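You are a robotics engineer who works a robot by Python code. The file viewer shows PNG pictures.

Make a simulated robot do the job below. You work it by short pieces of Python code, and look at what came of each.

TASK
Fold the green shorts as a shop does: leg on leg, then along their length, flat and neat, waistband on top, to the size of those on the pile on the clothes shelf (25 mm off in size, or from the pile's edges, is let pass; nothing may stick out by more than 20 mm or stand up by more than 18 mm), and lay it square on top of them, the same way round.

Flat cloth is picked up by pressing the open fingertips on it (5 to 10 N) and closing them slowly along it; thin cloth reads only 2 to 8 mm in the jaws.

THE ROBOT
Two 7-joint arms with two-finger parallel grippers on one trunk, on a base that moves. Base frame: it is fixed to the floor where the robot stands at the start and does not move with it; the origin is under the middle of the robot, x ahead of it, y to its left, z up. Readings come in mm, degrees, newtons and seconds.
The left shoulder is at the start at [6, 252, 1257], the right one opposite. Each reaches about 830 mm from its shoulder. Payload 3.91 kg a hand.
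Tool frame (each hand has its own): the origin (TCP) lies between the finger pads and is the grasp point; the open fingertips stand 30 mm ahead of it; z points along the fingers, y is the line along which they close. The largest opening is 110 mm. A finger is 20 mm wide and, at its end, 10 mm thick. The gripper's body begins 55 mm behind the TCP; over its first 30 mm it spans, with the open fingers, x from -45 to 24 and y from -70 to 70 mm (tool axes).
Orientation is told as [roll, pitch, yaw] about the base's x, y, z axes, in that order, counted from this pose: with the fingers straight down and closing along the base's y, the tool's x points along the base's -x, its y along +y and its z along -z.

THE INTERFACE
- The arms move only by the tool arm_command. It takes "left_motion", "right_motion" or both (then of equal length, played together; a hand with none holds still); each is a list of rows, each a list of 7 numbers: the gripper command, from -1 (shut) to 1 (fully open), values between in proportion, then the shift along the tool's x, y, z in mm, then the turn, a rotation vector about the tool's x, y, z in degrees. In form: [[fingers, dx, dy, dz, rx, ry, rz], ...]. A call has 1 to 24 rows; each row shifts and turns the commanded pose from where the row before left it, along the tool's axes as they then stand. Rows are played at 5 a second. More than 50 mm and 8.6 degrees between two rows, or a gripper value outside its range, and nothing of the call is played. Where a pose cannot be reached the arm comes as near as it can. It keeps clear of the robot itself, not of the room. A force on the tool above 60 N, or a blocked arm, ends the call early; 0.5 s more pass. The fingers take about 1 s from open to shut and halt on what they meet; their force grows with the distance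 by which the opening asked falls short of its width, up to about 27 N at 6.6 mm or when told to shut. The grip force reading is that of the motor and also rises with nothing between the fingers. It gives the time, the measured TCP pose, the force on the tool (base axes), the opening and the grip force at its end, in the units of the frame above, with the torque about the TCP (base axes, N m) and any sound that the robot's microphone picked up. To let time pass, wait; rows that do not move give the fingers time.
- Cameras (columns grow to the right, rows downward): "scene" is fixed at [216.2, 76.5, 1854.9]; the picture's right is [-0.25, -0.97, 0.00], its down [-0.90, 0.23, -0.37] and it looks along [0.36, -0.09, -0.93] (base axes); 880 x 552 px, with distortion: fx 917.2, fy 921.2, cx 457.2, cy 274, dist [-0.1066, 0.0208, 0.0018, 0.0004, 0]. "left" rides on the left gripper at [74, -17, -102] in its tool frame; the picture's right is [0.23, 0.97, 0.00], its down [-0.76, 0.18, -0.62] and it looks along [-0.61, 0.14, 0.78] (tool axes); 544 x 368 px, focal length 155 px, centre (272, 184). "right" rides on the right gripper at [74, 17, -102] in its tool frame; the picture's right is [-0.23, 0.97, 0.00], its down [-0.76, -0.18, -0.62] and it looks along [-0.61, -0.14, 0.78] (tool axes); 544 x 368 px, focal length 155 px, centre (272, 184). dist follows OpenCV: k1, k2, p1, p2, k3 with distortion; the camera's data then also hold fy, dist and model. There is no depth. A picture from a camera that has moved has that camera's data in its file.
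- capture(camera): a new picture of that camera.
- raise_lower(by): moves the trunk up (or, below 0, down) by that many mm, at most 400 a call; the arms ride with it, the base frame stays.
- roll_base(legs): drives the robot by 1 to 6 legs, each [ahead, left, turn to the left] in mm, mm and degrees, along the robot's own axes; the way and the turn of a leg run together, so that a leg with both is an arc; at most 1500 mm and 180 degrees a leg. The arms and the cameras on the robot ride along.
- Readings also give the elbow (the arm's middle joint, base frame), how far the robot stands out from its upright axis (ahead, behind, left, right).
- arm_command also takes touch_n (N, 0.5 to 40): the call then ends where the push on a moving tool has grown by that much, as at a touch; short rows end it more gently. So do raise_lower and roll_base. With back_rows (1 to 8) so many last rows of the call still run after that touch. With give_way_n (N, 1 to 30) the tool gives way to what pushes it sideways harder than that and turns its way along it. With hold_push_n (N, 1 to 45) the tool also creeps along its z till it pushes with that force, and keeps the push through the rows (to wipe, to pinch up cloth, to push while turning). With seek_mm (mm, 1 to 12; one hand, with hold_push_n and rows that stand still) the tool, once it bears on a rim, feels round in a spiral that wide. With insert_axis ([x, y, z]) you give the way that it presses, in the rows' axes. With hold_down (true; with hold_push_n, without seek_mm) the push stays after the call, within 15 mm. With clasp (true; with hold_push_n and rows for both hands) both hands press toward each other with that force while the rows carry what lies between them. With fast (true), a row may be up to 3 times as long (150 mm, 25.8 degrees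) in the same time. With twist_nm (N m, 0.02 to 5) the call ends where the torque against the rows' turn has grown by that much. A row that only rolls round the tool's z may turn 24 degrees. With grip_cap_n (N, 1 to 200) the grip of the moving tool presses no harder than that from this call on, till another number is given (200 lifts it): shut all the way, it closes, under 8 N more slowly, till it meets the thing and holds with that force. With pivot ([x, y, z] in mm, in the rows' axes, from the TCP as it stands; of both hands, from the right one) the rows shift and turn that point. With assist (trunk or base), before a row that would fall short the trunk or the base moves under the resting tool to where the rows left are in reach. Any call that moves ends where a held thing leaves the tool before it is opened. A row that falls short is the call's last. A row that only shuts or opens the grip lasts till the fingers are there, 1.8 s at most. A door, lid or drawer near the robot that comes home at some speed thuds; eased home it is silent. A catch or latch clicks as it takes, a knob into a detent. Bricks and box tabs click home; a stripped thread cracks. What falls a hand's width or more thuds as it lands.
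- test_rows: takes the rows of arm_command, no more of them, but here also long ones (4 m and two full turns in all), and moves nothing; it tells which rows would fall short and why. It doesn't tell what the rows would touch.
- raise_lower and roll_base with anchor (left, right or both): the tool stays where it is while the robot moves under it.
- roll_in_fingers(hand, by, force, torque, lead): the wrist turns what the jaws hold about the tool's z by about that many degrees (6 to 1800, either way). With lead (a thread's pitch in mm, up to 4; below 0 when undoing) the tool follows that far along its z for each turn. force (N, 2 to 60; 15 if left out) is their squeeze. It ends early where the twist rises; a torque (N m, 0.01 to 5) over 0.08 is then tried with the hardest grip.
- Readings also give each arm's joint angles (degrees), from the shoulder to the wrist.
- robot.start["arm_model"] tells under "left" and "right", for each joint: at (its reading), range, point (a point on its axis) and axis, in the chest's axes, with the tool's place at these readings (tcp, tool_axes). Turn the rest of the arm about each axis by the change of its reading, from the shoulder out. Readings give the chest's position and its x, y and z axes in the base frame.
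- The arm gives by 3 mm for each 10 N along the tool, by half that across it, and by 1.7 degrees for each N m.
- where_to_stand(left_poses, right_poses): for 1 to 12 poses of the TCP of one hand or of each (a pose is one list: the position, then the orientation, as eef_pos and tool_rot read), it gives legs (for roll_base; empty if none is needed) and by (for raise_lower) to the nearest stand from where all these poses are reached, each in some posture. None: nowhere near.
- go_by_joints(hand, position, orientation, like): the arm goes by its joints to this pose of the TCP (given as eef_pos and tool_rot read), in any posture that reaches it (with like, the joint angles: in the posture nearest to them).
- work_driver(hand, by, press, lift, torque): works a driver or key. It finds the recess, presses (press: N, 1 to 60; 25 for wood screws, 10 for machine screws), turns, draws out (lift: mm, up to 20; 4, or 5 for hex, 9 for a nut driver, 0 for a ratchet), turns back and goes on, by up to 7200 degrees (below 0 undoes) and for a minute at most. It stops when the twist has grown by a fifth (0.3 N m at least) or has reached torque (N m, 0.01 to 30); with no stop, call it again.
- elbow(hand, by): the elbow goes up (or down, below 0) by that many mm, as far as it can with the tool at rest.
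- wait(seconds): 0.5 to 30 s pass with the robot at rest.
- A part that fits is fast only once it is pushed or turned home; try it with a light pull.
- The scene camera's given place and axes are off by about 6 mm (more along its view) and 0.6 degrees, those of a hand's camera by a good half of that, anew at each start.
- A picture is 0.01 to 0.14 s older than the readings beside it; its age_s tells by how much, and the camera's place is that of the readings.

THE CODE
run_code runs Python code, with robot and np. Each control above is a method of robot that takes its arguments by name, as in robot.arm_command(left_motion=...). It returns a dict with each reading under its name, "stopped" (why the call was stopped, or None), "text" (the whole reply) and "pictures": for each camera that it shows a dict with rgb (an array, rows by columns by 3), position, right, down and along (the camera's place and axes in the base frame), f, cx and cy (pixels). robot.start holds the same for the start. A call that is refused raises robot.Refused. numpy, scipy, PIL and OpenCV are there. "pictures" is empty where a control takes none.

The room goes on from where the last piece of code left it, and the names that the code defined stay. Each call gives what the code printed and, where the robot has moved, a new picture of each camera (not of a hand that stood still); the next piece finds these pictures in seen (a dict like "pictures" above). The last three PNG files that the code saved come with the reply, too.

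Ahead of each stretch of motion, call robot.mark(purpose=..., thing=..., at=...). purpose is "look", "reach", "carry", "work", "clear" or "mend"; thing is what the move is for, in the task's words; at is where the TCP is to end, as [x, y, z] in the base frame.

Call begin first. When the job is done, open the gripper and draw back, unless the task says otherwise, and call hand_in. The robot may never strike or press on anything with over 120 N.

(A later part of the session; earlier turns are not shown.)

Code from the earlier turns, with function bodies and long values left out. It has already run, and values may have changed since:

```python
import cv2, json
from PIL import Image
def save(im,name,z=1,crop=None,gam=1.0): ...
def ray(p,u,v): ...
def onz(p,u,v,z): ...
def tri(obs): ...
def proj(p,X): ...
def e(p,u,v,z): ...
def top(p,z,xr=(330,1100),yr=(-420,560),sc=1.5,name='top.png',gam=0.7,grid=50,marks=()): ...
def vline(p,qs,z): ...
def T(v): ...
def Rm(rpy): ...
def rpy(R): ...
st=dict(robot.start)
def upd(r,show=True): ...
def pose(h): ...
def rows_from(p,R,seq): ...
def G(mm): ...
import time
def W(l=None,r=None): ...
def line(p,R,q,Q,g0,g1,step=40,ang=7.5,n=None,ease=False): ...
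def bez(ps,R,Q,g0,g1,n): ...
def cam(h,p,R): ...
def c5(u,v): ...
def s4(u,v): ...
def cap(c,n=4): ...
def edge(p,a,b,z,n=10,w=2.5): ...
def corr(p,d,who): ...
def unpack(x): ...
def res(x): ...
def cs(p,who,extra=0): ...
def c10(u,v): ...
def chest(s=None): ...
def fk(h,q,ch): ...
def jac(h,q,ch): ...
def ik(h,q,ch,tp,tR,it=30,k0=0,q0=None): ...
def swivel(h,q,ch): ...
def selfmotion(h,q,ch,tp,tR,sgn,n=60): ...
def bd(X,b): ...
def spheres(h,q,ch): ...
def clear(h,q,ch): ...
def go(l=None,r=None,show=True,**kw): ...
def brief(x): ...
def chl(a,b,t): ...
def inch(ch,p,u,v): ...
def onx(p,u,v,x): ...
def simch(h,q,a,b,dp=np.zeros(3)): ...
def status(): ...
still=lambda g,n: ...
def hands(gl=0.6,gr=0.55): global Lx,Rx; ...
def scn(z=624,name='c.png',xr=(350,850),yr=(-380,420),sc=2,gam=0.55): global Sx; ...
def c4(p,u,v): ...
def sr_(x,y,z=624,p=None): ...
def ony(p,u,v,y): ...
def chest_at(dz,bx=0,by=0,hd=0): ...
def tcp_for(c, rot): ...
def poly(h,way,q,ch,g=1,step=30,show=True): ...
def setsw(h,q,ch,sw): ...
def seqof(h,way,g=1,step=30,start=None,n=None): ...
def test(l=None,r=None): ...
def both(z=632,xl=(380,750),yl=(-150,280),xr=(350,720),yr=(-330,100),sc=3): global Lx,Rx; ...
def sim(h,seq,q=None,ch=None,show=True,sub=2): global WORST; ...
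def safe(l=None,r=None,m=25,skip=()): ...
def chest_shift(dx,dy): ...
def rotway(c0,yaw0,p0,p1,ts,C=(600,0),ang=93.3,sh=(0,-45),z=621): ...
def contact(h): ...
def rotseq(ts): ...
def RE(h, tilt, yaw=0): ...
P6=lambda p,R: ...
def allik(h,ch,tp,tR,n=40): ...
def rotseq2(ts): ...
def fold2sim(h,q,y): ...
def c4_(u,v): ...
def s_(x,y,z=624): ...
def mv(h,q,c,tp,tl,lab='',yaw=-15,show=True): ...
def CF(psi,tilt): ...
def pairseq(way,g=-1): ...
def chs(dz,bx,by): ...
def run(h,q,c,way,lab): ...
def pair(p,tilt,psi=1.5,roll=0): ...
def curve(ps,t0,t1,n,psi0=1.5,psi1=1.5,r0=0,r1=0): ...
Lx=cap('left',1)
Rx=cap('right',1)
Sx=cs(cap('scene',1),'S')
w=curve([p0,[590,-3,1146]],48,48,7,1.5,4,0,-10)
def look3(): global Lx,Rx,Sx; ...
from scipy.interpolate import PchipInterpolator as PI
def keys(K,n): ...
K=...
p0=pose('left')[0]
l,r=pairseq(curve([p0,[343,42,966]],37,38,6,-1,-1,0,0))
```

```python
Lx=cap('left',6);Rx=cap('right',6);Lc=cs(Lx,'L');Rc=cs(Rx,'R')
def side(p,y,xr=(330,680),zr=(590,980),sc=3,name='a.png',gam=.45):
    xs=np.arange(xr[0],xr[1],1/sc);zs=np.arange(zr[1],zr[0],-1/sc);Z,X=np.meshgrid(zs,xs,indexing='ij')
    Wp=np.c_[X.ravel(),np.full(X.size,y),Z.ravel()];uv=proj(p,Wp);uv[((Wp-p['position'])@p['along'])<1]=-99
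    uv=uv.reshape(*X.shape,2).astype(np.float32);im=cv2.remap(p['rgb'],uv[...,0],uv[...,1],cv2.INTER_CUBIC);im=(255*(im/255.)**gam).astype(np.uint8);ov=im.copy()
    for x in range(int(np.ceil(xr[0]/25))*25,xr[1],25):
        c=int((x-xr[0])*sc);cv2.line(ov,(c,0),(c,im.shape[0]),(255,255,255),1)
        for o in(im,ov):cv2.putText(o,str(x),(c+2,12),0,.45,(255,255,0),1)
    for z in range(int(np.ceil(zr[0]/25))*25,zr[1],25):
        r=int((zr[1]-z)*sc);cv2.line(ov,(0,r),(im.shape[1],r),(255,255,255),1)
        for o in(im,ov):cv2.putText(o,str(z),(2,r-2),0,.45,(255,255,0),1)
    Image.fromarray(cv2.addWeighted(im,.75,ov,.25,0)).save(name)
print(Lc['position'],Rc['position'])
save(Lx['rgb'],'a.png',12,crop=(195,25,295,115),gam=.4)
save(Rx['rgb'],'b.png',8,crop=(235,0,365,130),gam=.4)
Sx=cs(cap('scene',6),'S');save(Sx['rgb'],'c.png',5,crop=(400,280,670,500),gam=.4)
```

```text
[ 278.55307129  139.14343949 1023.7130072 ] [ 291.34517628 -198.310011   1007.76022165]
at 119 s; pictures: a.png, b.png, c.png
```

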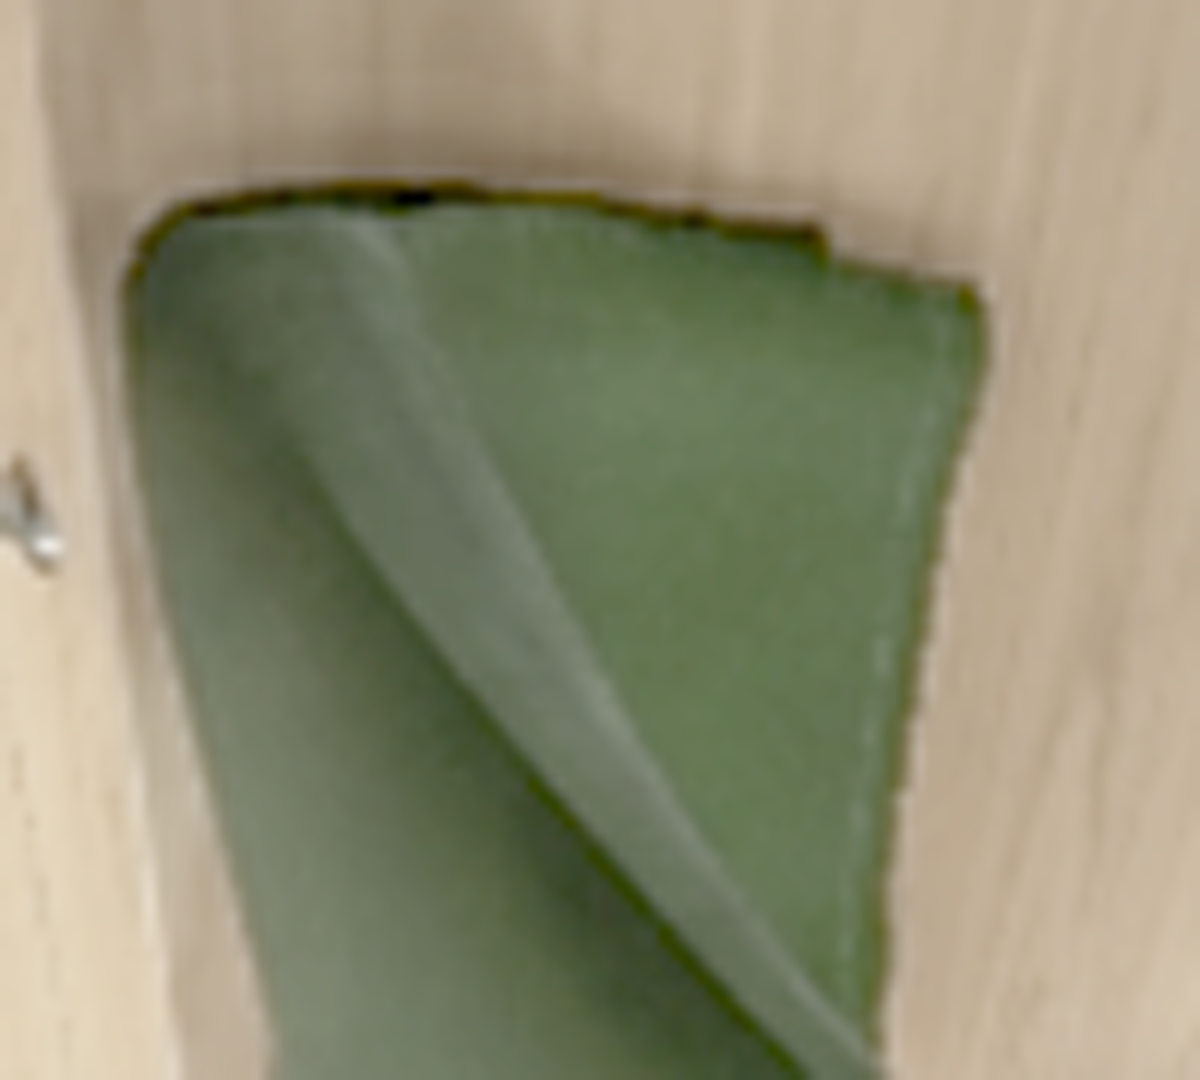

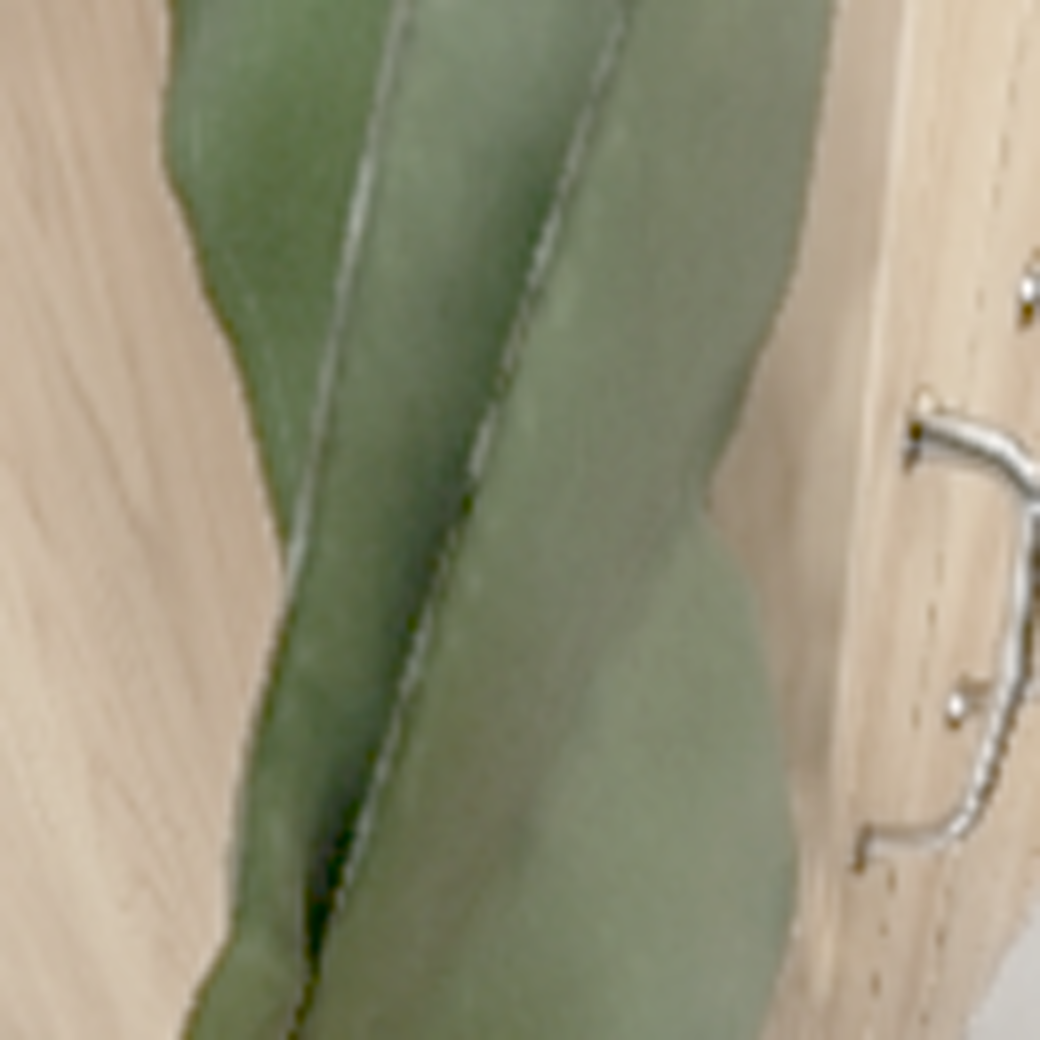

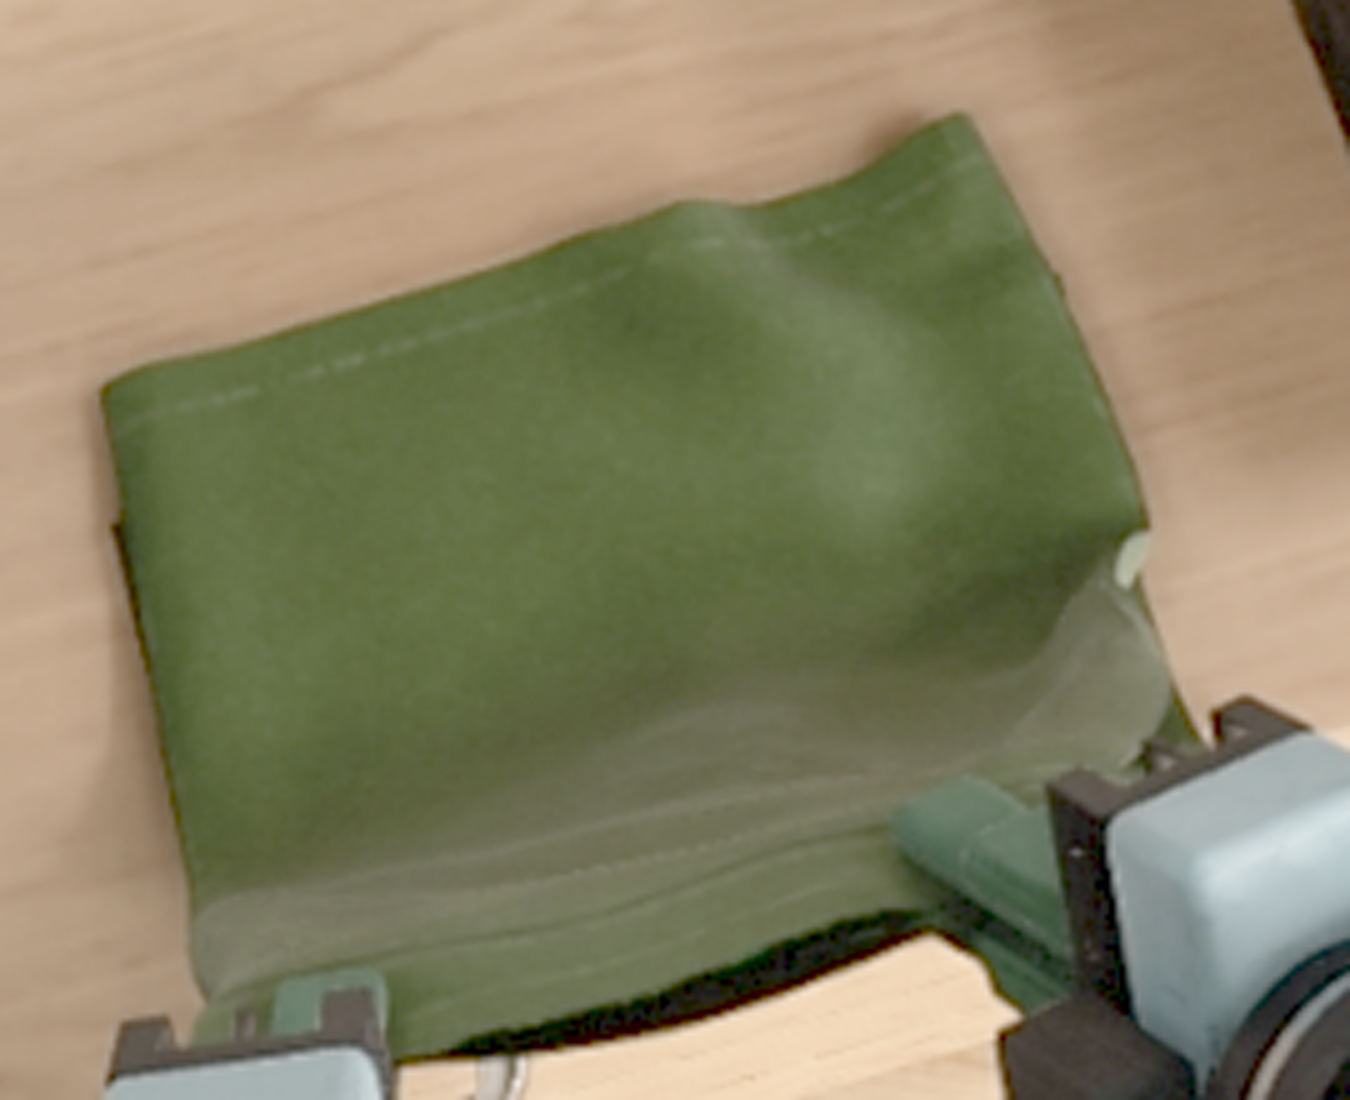

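```python
p0=pose('left')[0]
l,r=pairseq(curve([p0,[420,40,985],[462,38,1005],[460,36,1066]],38,40,10,-1,-3,0,-2))
robot.mark(purpose='mend',thing='green shorts: bring the hems level',at=[460,36,1066])
if safe(l,r):
    go(l,r);time.sleep(.5);look3()
```

```text
left err 0.0 lim (10, 4, 0) q [ 91.  24. -47. 112.  45. -98. -37.] elbow [ 246.  310. 1029.] sw 52 {'frame': (47, 'elbow', 6)}
right err 0.0 lim (14, 4, 0) q [112.  31. -77. 113.  55. -78.  -9.] elbow [ 279. -455. 1132.] sw 81 {}
every row is in reach
stopped: None t 121.4
  left [459.7, 36.6, 1067.0] [40.7, -8.5, -100.5] F [0.2, -0.3, -0.3] open 4.2 grip 27.2 q [91.0, 23.7, -46.8, 112.9, 45.2, -98.4, -36.7] elbow [246.0, 311.1, 1028.2]
  right [458.8, -103.1, 1053.9] [-41.0, -14.6, 99.0] F [0.7, 0.0, -1.0] open 5.2 grip 26.9 q [112.6, 31.3, -77.0, 113.4, 55.0, -78.3, -9.5] elbow [279.9, -454.2, 1131.0]
  base [-96.6, -70.4, 2.1] chest [-51.4, -65.7, 1151.6] [0.8965, 0.0317, -0.4419] out [590.0, 290.0, 440.0, 470.0] trunk [-407.0, 107.0]
   ["left joints allow a turn about the tool's z of: [150.0, -230.0]", "right joints allow a turn about the tool's z of: [240.0, -200.0]", 'stops so far: 1']
at 123 s; pictures: scene, right, left, a.png, b.png, c.png
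```

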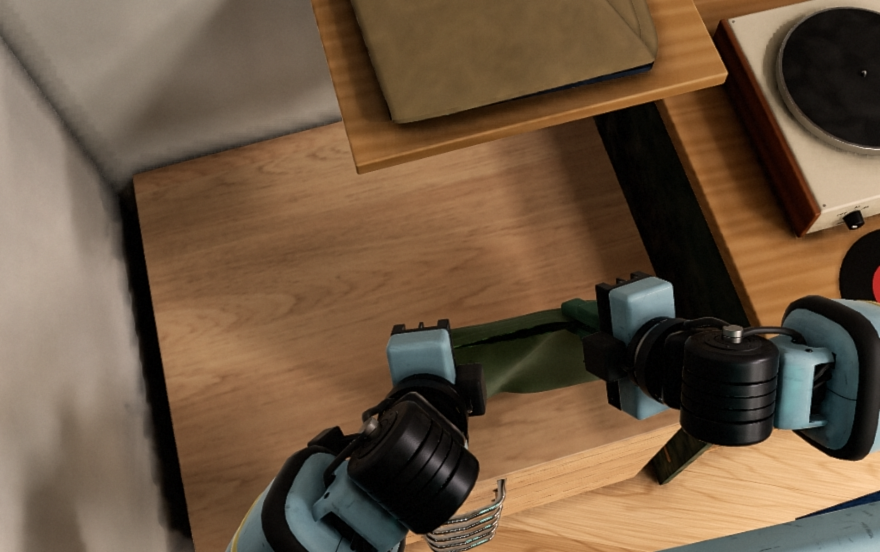

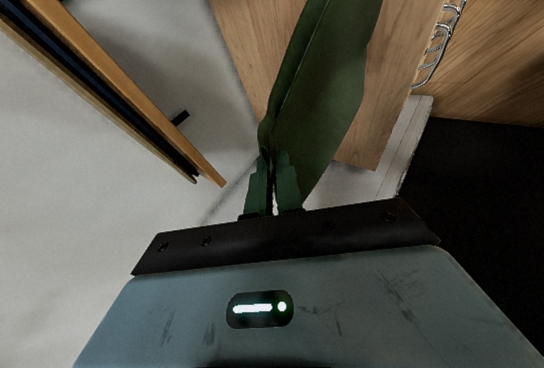

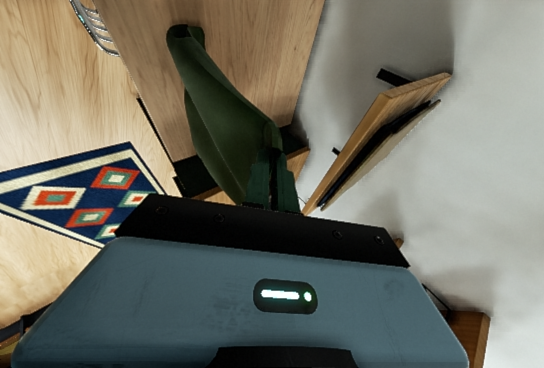

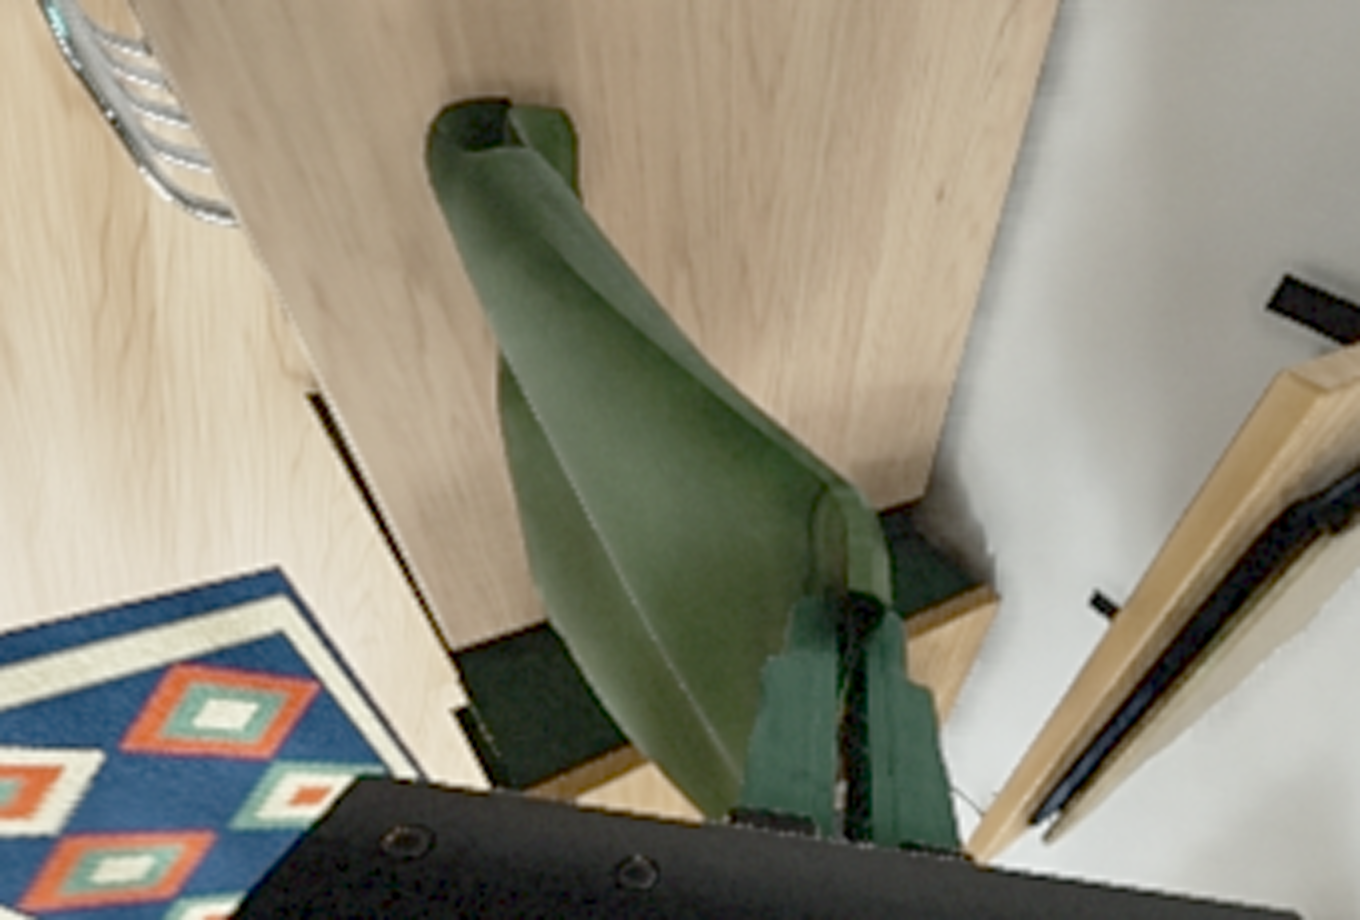

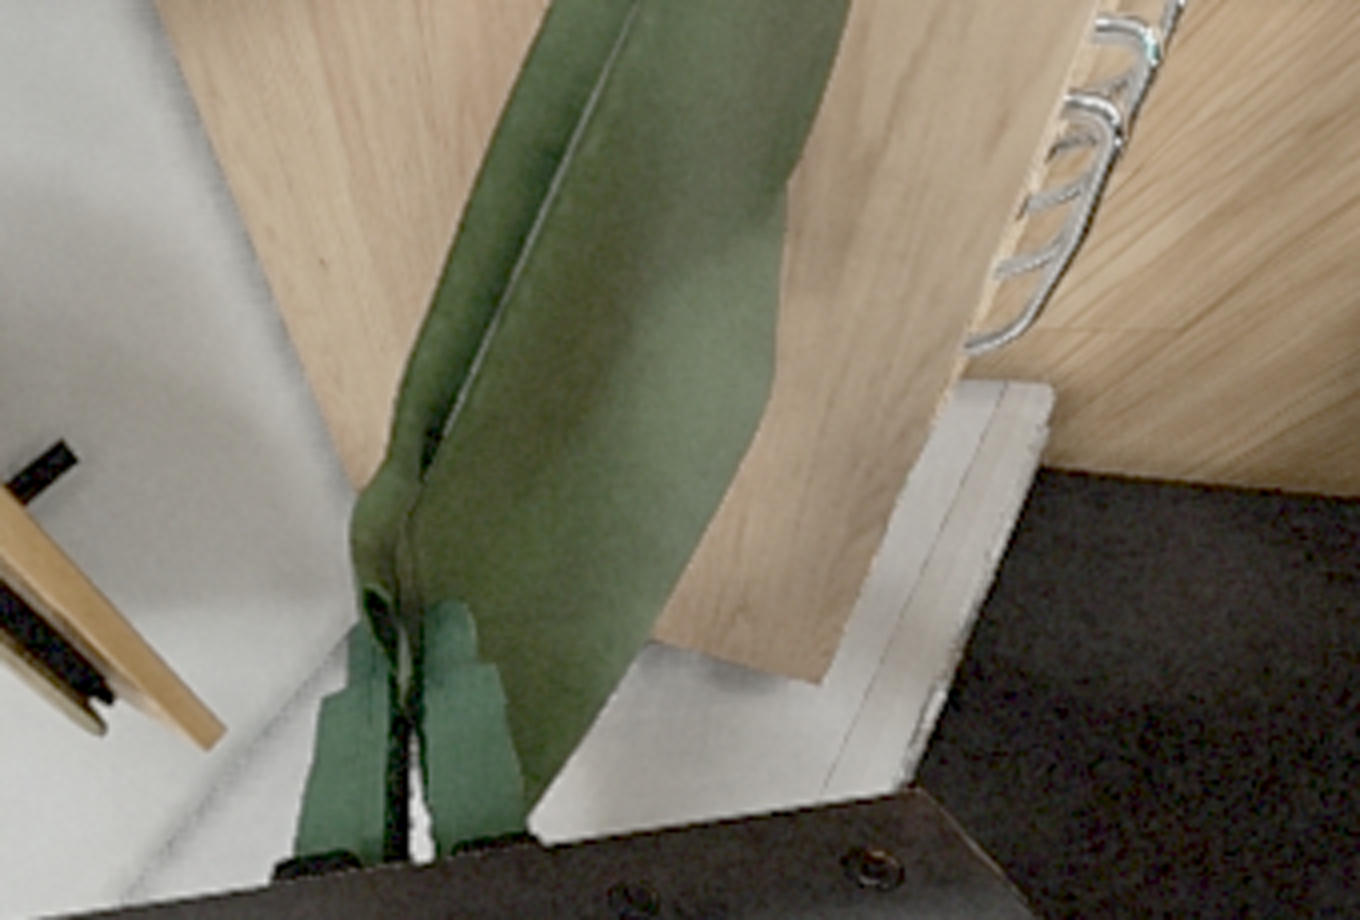

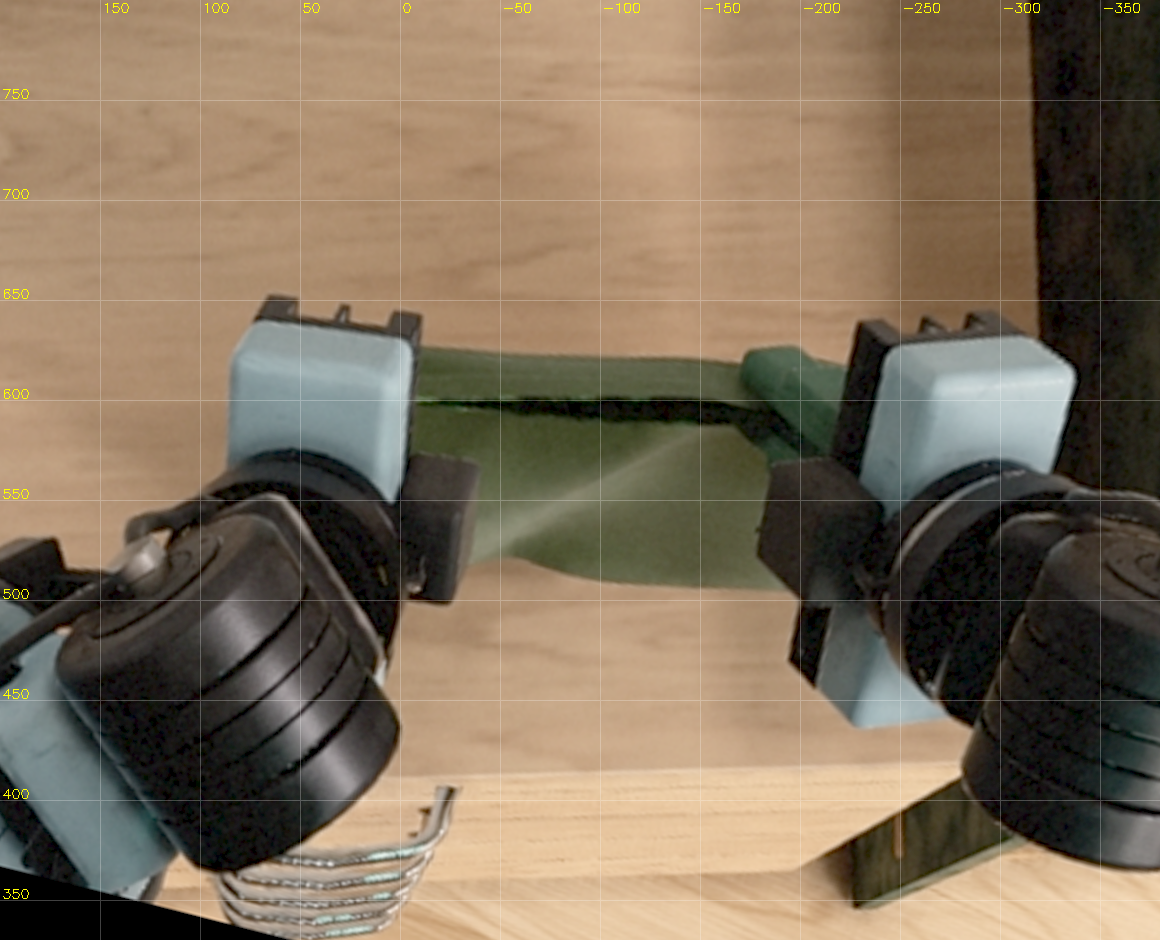

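```python
Lx=cap('left',5);Lc=cs(Lx,'L')
top(Lc,622,xr=(430,680),yr=(-150,120),sc=4,name='a.png',gam=.45,grid=25)
save(Lx['rgb'],'b.png',14,crop=(155,10,235,85),gam=.4)
```

```text
at 123 s; pictures: a.png, b.png
```

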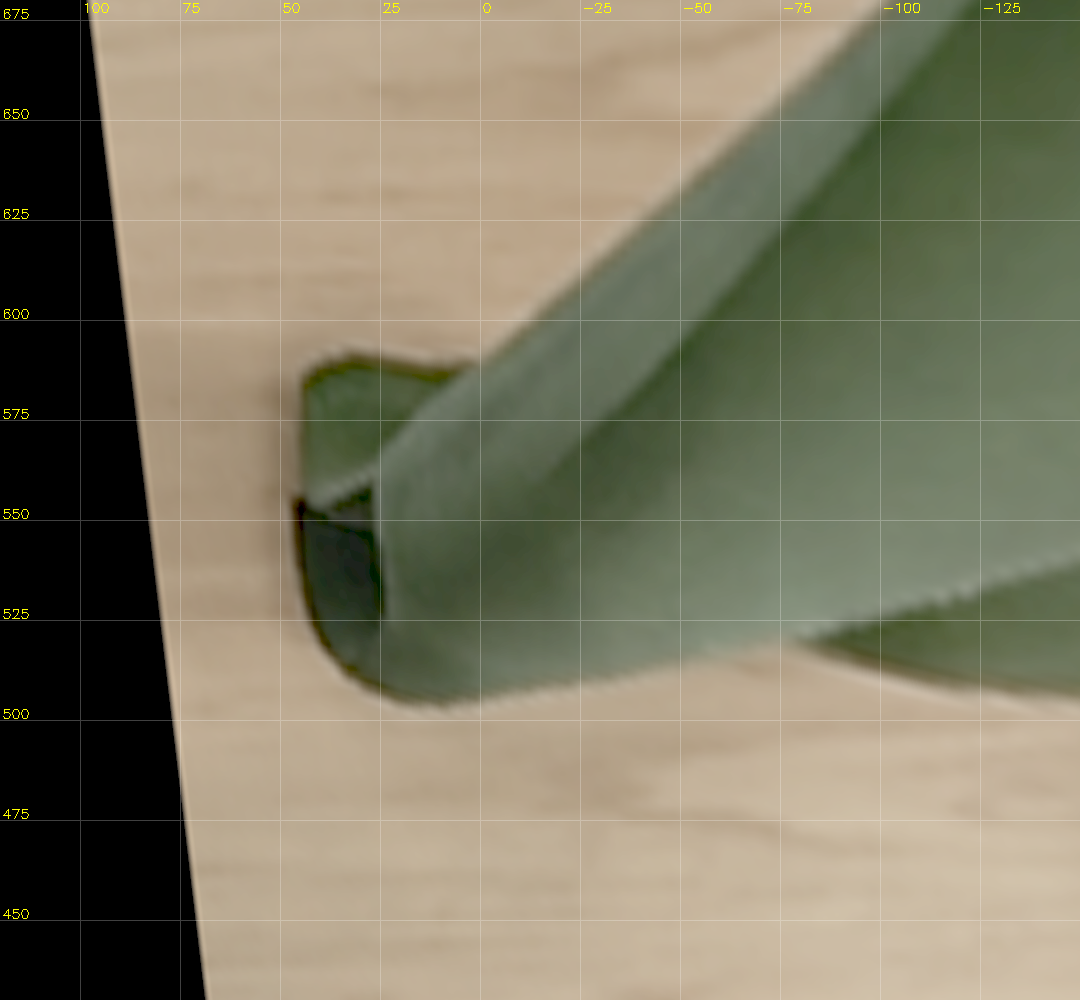

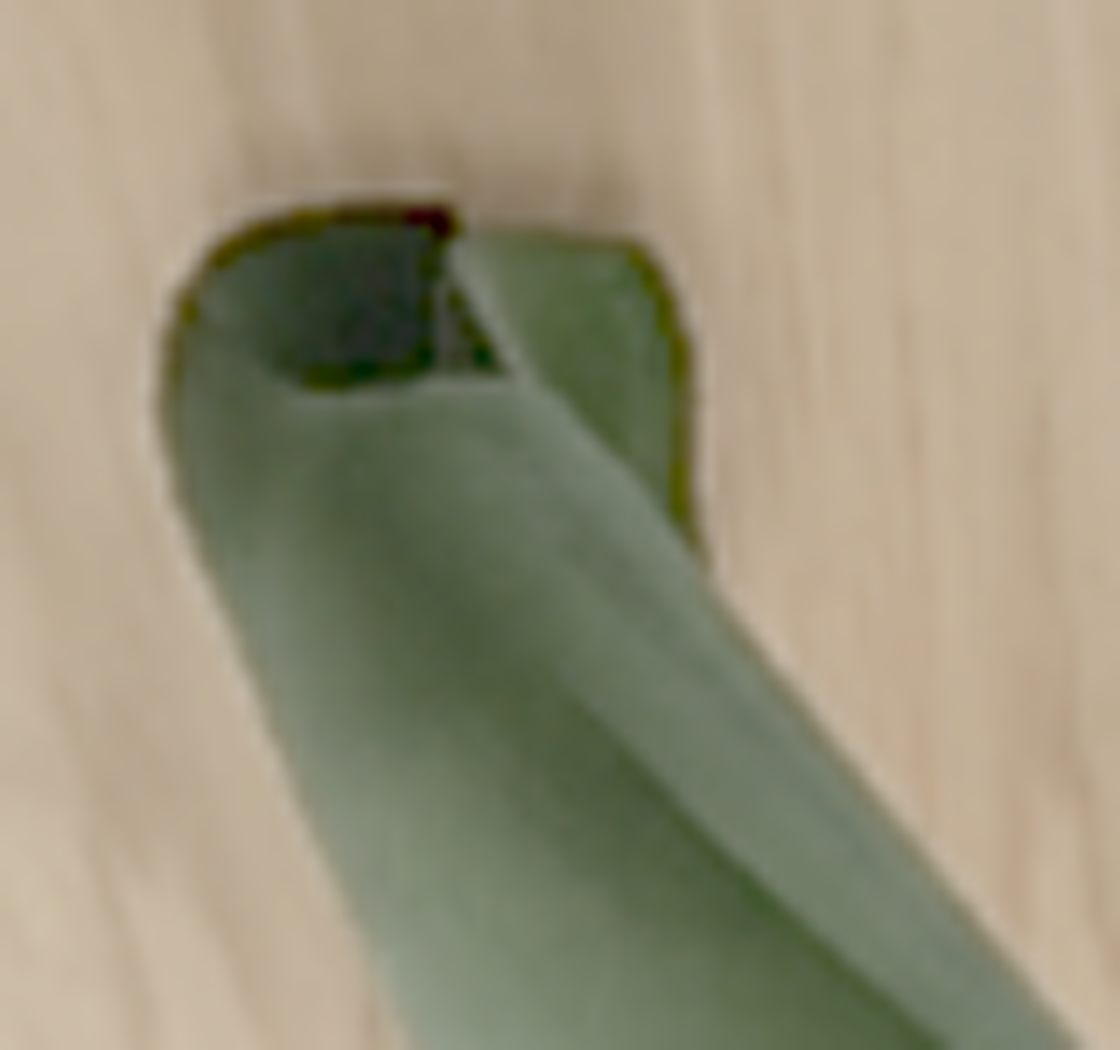

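```python
c1=chest();p0=pose('left')[0]
def cb(bx,by,dz=0):
    c,C=c1
    if dz==0: return c+[bx+96.6,by+70.4,0],C
    return chs(dz,bx,by)
W1=keys([[0,*p0,40,-3,-2],[2,445,37,1063,40,-3,-2],[6,392,44,985,36,-1,-1],[9,400,49,925,28,1,0],[13,480,53,868,16,2,0]],13)
for bx,by in((55,-75),(55,-95),(35,-85)):
  print(bx,by)
  for h in('left','right'):
    q=np.array(st[h+'_joint angles']);q=run(h,q,c1,W1,'1')
    c2=cb(bx,by)
    # worst on the way
    qq=q;wr=999
    for t in np.linspace(0,1,8):
        c=chl(c1,c2,t);qq,er=ik(h,qq,c,*fk(h,q,c1)[:2]);wr=min(wr,clear(h,qq,c)[0][0])
    print('    roll worst',wr,qq.round(0));q=qq
    q=run(h,q,c2,curve([[480,53,868],[570,56,800],[614,58,678]],16,-12,10,2,2),'end')
```

```text
55 -75
   1 left err 0.0 lim (14, 6, 2) q [ 78.  22. -51.  92.  50. -89. -41.] elbow [215. 300. 962.] sw 51 {'frame': (44, 'elbow', 2)}
    roll worst -2 [ 66.  33. -52. 126.  46. -98. -23.]
   end left err 0.0 lim (19, 6, 0) q [ 76.   8. -55.  43.  61. -83. -63.] elbow [375. 212. 943.] sw 50 {'frame': (4, 'elbow', 0), 'lwall': (20, 'elbow', 0)}
   1 right err 0.0 lim (20, 4, 4) q [ 99.  23. -85.  86.  69. -65. -29.] elbow [ 284. -409. 1054.] sw 81 {}
    roll worst 120 [ 96.  30. -88. 119.  56. -73.  -2.]
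   end right err 0.0 lim (21, 2, 9) q [ 86.  -2. -84.  27.  92. -69. -65.] elbow [ 413. -269.  978.] sw 75 {}
55 -95
   1 left err 0.0 lim (14, 6, 2) q [ 78.  22. -51.  92.  50. -89. -41.] elbow [215. 300. 962.] sw 51 {'frame': (44, 'elbow', 2)}
    roll worst 1 [ 65.  36. -50. 127.  48. -96. -25.]
   end left err 0.0 lim (20, 6, 0) q [ 76.  10. -54.  45.  61. -84. -64.] elbow [373. 206. 942.] sw 51 {'frame': (8, 'elbow', 0), 'lwall': (28, 'elbow', 0)}
   1 right err 0.0 lim (20, 4, 4) q [ 99.  23. -85.  86.  69. -65. -29.] elbow [ 284. -409. 1054.] sw 81 {}
    roll worst 114 [ 96.  26. -89. 117.  55. -74.  -1.]
   end right err 0.0 lim (13, 4, 9) q [ 86. -10. -82.  15.  92. -70. -70.] elbow [ 406. -246.  985.] sw 73 {}
35 -85
   1 left err 0.0 lim (14, 6, 2) q [ 78.  22. -51.  92.  50. -89. -41.] elbow [215. 300. 962.] sw 51 {'frame': (44, 'elbow', 2)}
    roll worst 5 [ 67.  33. -51. 123.  48. -96. -26.]
   end left err 0.0 lim (20, 6, 0) q [ 81.   4. -54.  31.  61. -81. -70.] elbow [371. 179. 963.] sw 49 {'frame': (12, 'elbow', 0), 'lwall': (34, 'elbow', 0)}
   1 right err 0.0 lim (20, 4, 4) q [ 99.  23. -85.  86.  69. -65. -29.] elbow [ 284. -409. 1054.] sw 81 {}
    roll worst 130 [ 97.  28. -88. 114.  57. -72.  -5.]
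   end right err 18.0 lim (8, 4, 9) q [ 87. -11. -81.  10.  93. -71. -74.] elbow [ 386. -229.  990.] sw -108 {}
at 123 s; pictures: none, as the robot has not moved
```

```python
W1=keys([[0,*p0,40,-3,-2],[2,445,37,1063,40,-3,-2],[6,392,44,985,37,-1,-1],[9,400,48,925,32,1,0],[13,480,52,868,24,2,0],[17,555,55,805,18,2,0]],17)
def rollsim(h,q,ca,cb_):
    qq=q;wr=(999,);T=fk(h,q,ca)[:2]
    for t in np.linspace(0,1,10):
        c=chl(ca,cb_,t);qq,er=ik(h,qq,c,*T);wr=min(wr,clear(h,qq,c)[0])
    print('    roll worst',wr,qq.round(0),'er %.1f'%er);return qq
Q1={h:run(h,np.array(st[h+'_joint angles']),c1,W1,'1') for h in('left','right')}
for bx,by,dz in((55,-65,0),(65,-55,0),(10,-65,-240),(25,-65,-200)):
  print(bx,by,dz)
  for h in('left','right'):
    c2=cb(bx,by);q=rollsim(h,Q1[h],c1,c2)
    if dz: c3=chs(dz,bx,by);c3=(c3[0]+[12,0,0],c3[1]);q=rollsim(h,q,c2,c3);c2=c3
    q=run(h,q,c2,curve([[555,55,805],[600,57,750],[614,58,678]],18,-12,10,2,2),'end')
```

```text
1 left err 0.0 lim (14, 6, 2) q [ 81.  14. -53.  66.  48. -74. -54.] elbow [233. 256. 967.] sw 51 {'frame': (44, 'elbow', 2)}
   1 right err 0.0 lim (20, 4, 4) q [ 96.  12. -85.  58.  73. -56. -47.] elbow [ 289. -348. 1031.] sw 80 {}
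55 -65 0
    roll worst (13, 'frame', 'elbow') [ 66.  28. -55. 107.  41. -85. -33.] er 0.0
   end left err 0.0 lim (30, 2, 9) q [ 77.   7. -55.  43.  61. -83. -62.] elbow [377. 215. 944.] sw 49 {'frame': (20, 'elbow', 0), 'lwall': (32, 'elbow', 0)}
    roll worst (103, 'player', 'fore') [ 93.  28. -91. 101.  54. -62. -15.] er 0.0
   end right err 0.0 lim (23, 2, 9) q [ 86.   0. -85.  30.  92. -69. -64.] elbow [ 415. -273.  977.] sw 77 {}
65 -55 0
    roll worst (7, 'frame', 'elbow') [ 66.  28. -56. 108.  40. -86. -31.] er 0.0
   end left err 0.0 lim (30, 2, 9) q [ 75.   7. -56.  47.  60. -83. -59.] elbow [381. 229. 937.] sw 49 {'frame': (14, 'elbow', 0), 'lwall': (24, 'elbow', 0)}
    roll worst (100, 'player', 'fore') [ 92.  30. -91. 104.  53. -62. -14.] er 0.0
   end right err 0.0 lim (28, 2, 9) q [ 85.   5. -86.  40.  92. -68. -60.] elbow [ 425. -293.  974.] sw 78 {}
10 -65 -240
    roll worst (30, 'frame', 'elbow') [ 70.  25. -55.  96.  43. -82. -38.] er 0.0
    roll worst (25, 'frame', 'elbow') [  86.   25.  -46.  112.   51. -102.  -31.] er 0.0
   end left err 0.0 lim (13, 6, 0) q [  91.   12.  -49.   62.   62. -100.  -51.] elbow [380. 247. 837.] sw 46 {'frame': (34, 'elbow', 0), 'lwall': (42, 'elbow', 0)}
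    roll worst (130, 'player', 'fore') [ 94.  25. -89.  91.  60. -59. -23.] er 0.0
    roll worst (61, 'player', 'fore') [112.  29. -80. 107.  67. -75. -16.] er 0.0
   end right err 0.0 lim (34, 2, 9) q [104.  11. -80.  57.  91. -80. -47.] elbow [ 430. -339.  892.] sw 75 {'cab': (31, 'elbow', 9), 'player': (56, 'fore', 2)}
25 -65 -200
    roll worst (24, 'frame', 'elbow') [ 69.  26. -55. 100.  42. -83. -36.] er 0.0
    roll worst (20, 'frame', 'elbow') [ 80.  27. -49. 112.  48. -97. -31.] er 0.0
   end left err 0.0 lim (18, 6, 0) q [ 85.  12. -51.  59.  61. -95. -53.] elbow [377. 244. 865.] sw 47 {'frame': (27, 'elbow', 0), 'lwall': (35, 'elbow', 0)}
    roll worst (121, 'player', 'fore') [ 94.  26. -90.  94.  58. -60. -20.] er 0.0
    roll worst (69, 'player', 'fore') [106.  29. -84. 106.  63. -72. -15.] er 0.0
   end right err 0.0 lim (33, 2, 9) q [ 98.  10. -82.  53.  90. -76. -50.] elbow [ 429. -330.  917.] sw 76 {'cab': (57, 'elbow', 9), 'player': (62, 'fore', 3)}
at 123 s; pictures: none, as the robot has not moved
```

```python
l,r=pairseq(keys([[0,*p0,40,-3,-2],[2,443,37,1063,40,-3,-2],[6,385,44,985,37,-1,-1],[9,385,48,925,33,1,0]],10))
robot.mark(purpose='work',thing='green shorts: fold along their length',at=[385,48,925])
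if safe(l,r):
    go(l,r);look3()
```

```text
left err 0.0 lim (14, 6, 2) q [ 72.  31. -53. 126.  36. -94. -26.] elbow [178. 346. 948.] sw 53 {'frame': (43, 'elbow', 3)}
right err 0.0 lim (18, 4, 5) q [100.  32. -86. 121.  44. -75.  -3.] elbow [ 268. -457. 1063.] sw 81 {}
every row is in reach
stopped: None t 125.0
  left [385.1, 48.2, 924.7] [33.7, -11.2, -95.6] F [0.1, -0.4, 0.1] open 4.2 grip 27.6 q [71.6, 31.4, -52.7, 125.5, 36.2, -93.2, -26.8] elbow [176.1, 347.3, 950.0]
  right [393.0, -91.0, 916.7] [-34.1, -14.5, 100.8] F [0.1, -0.2, -0.6] open 5.2 grip 26.8 q [99.2, 31.8, -85.9, 120.6, 43.1, -74.5, -2.7] elbow [265.9, -456.9, 1059.9]
  base [-96.6, -70.4, 2.1] chest [-52.1, -66.0, 1153.3] [0.8979, 0.0318, -0.4391] out [520.0, 290.0, 480.0, 460.0] trunk [-407.0, 107.0]
   ["left joints allow a turn about the tool's z of: [210.0, -180.0]", "right joints allow a turn about the tool's z of: [240.0, -230.0]", 'stops so far: 1']
at 126 s; pictures: scene, right, left, a.png, b.png, c.png
```

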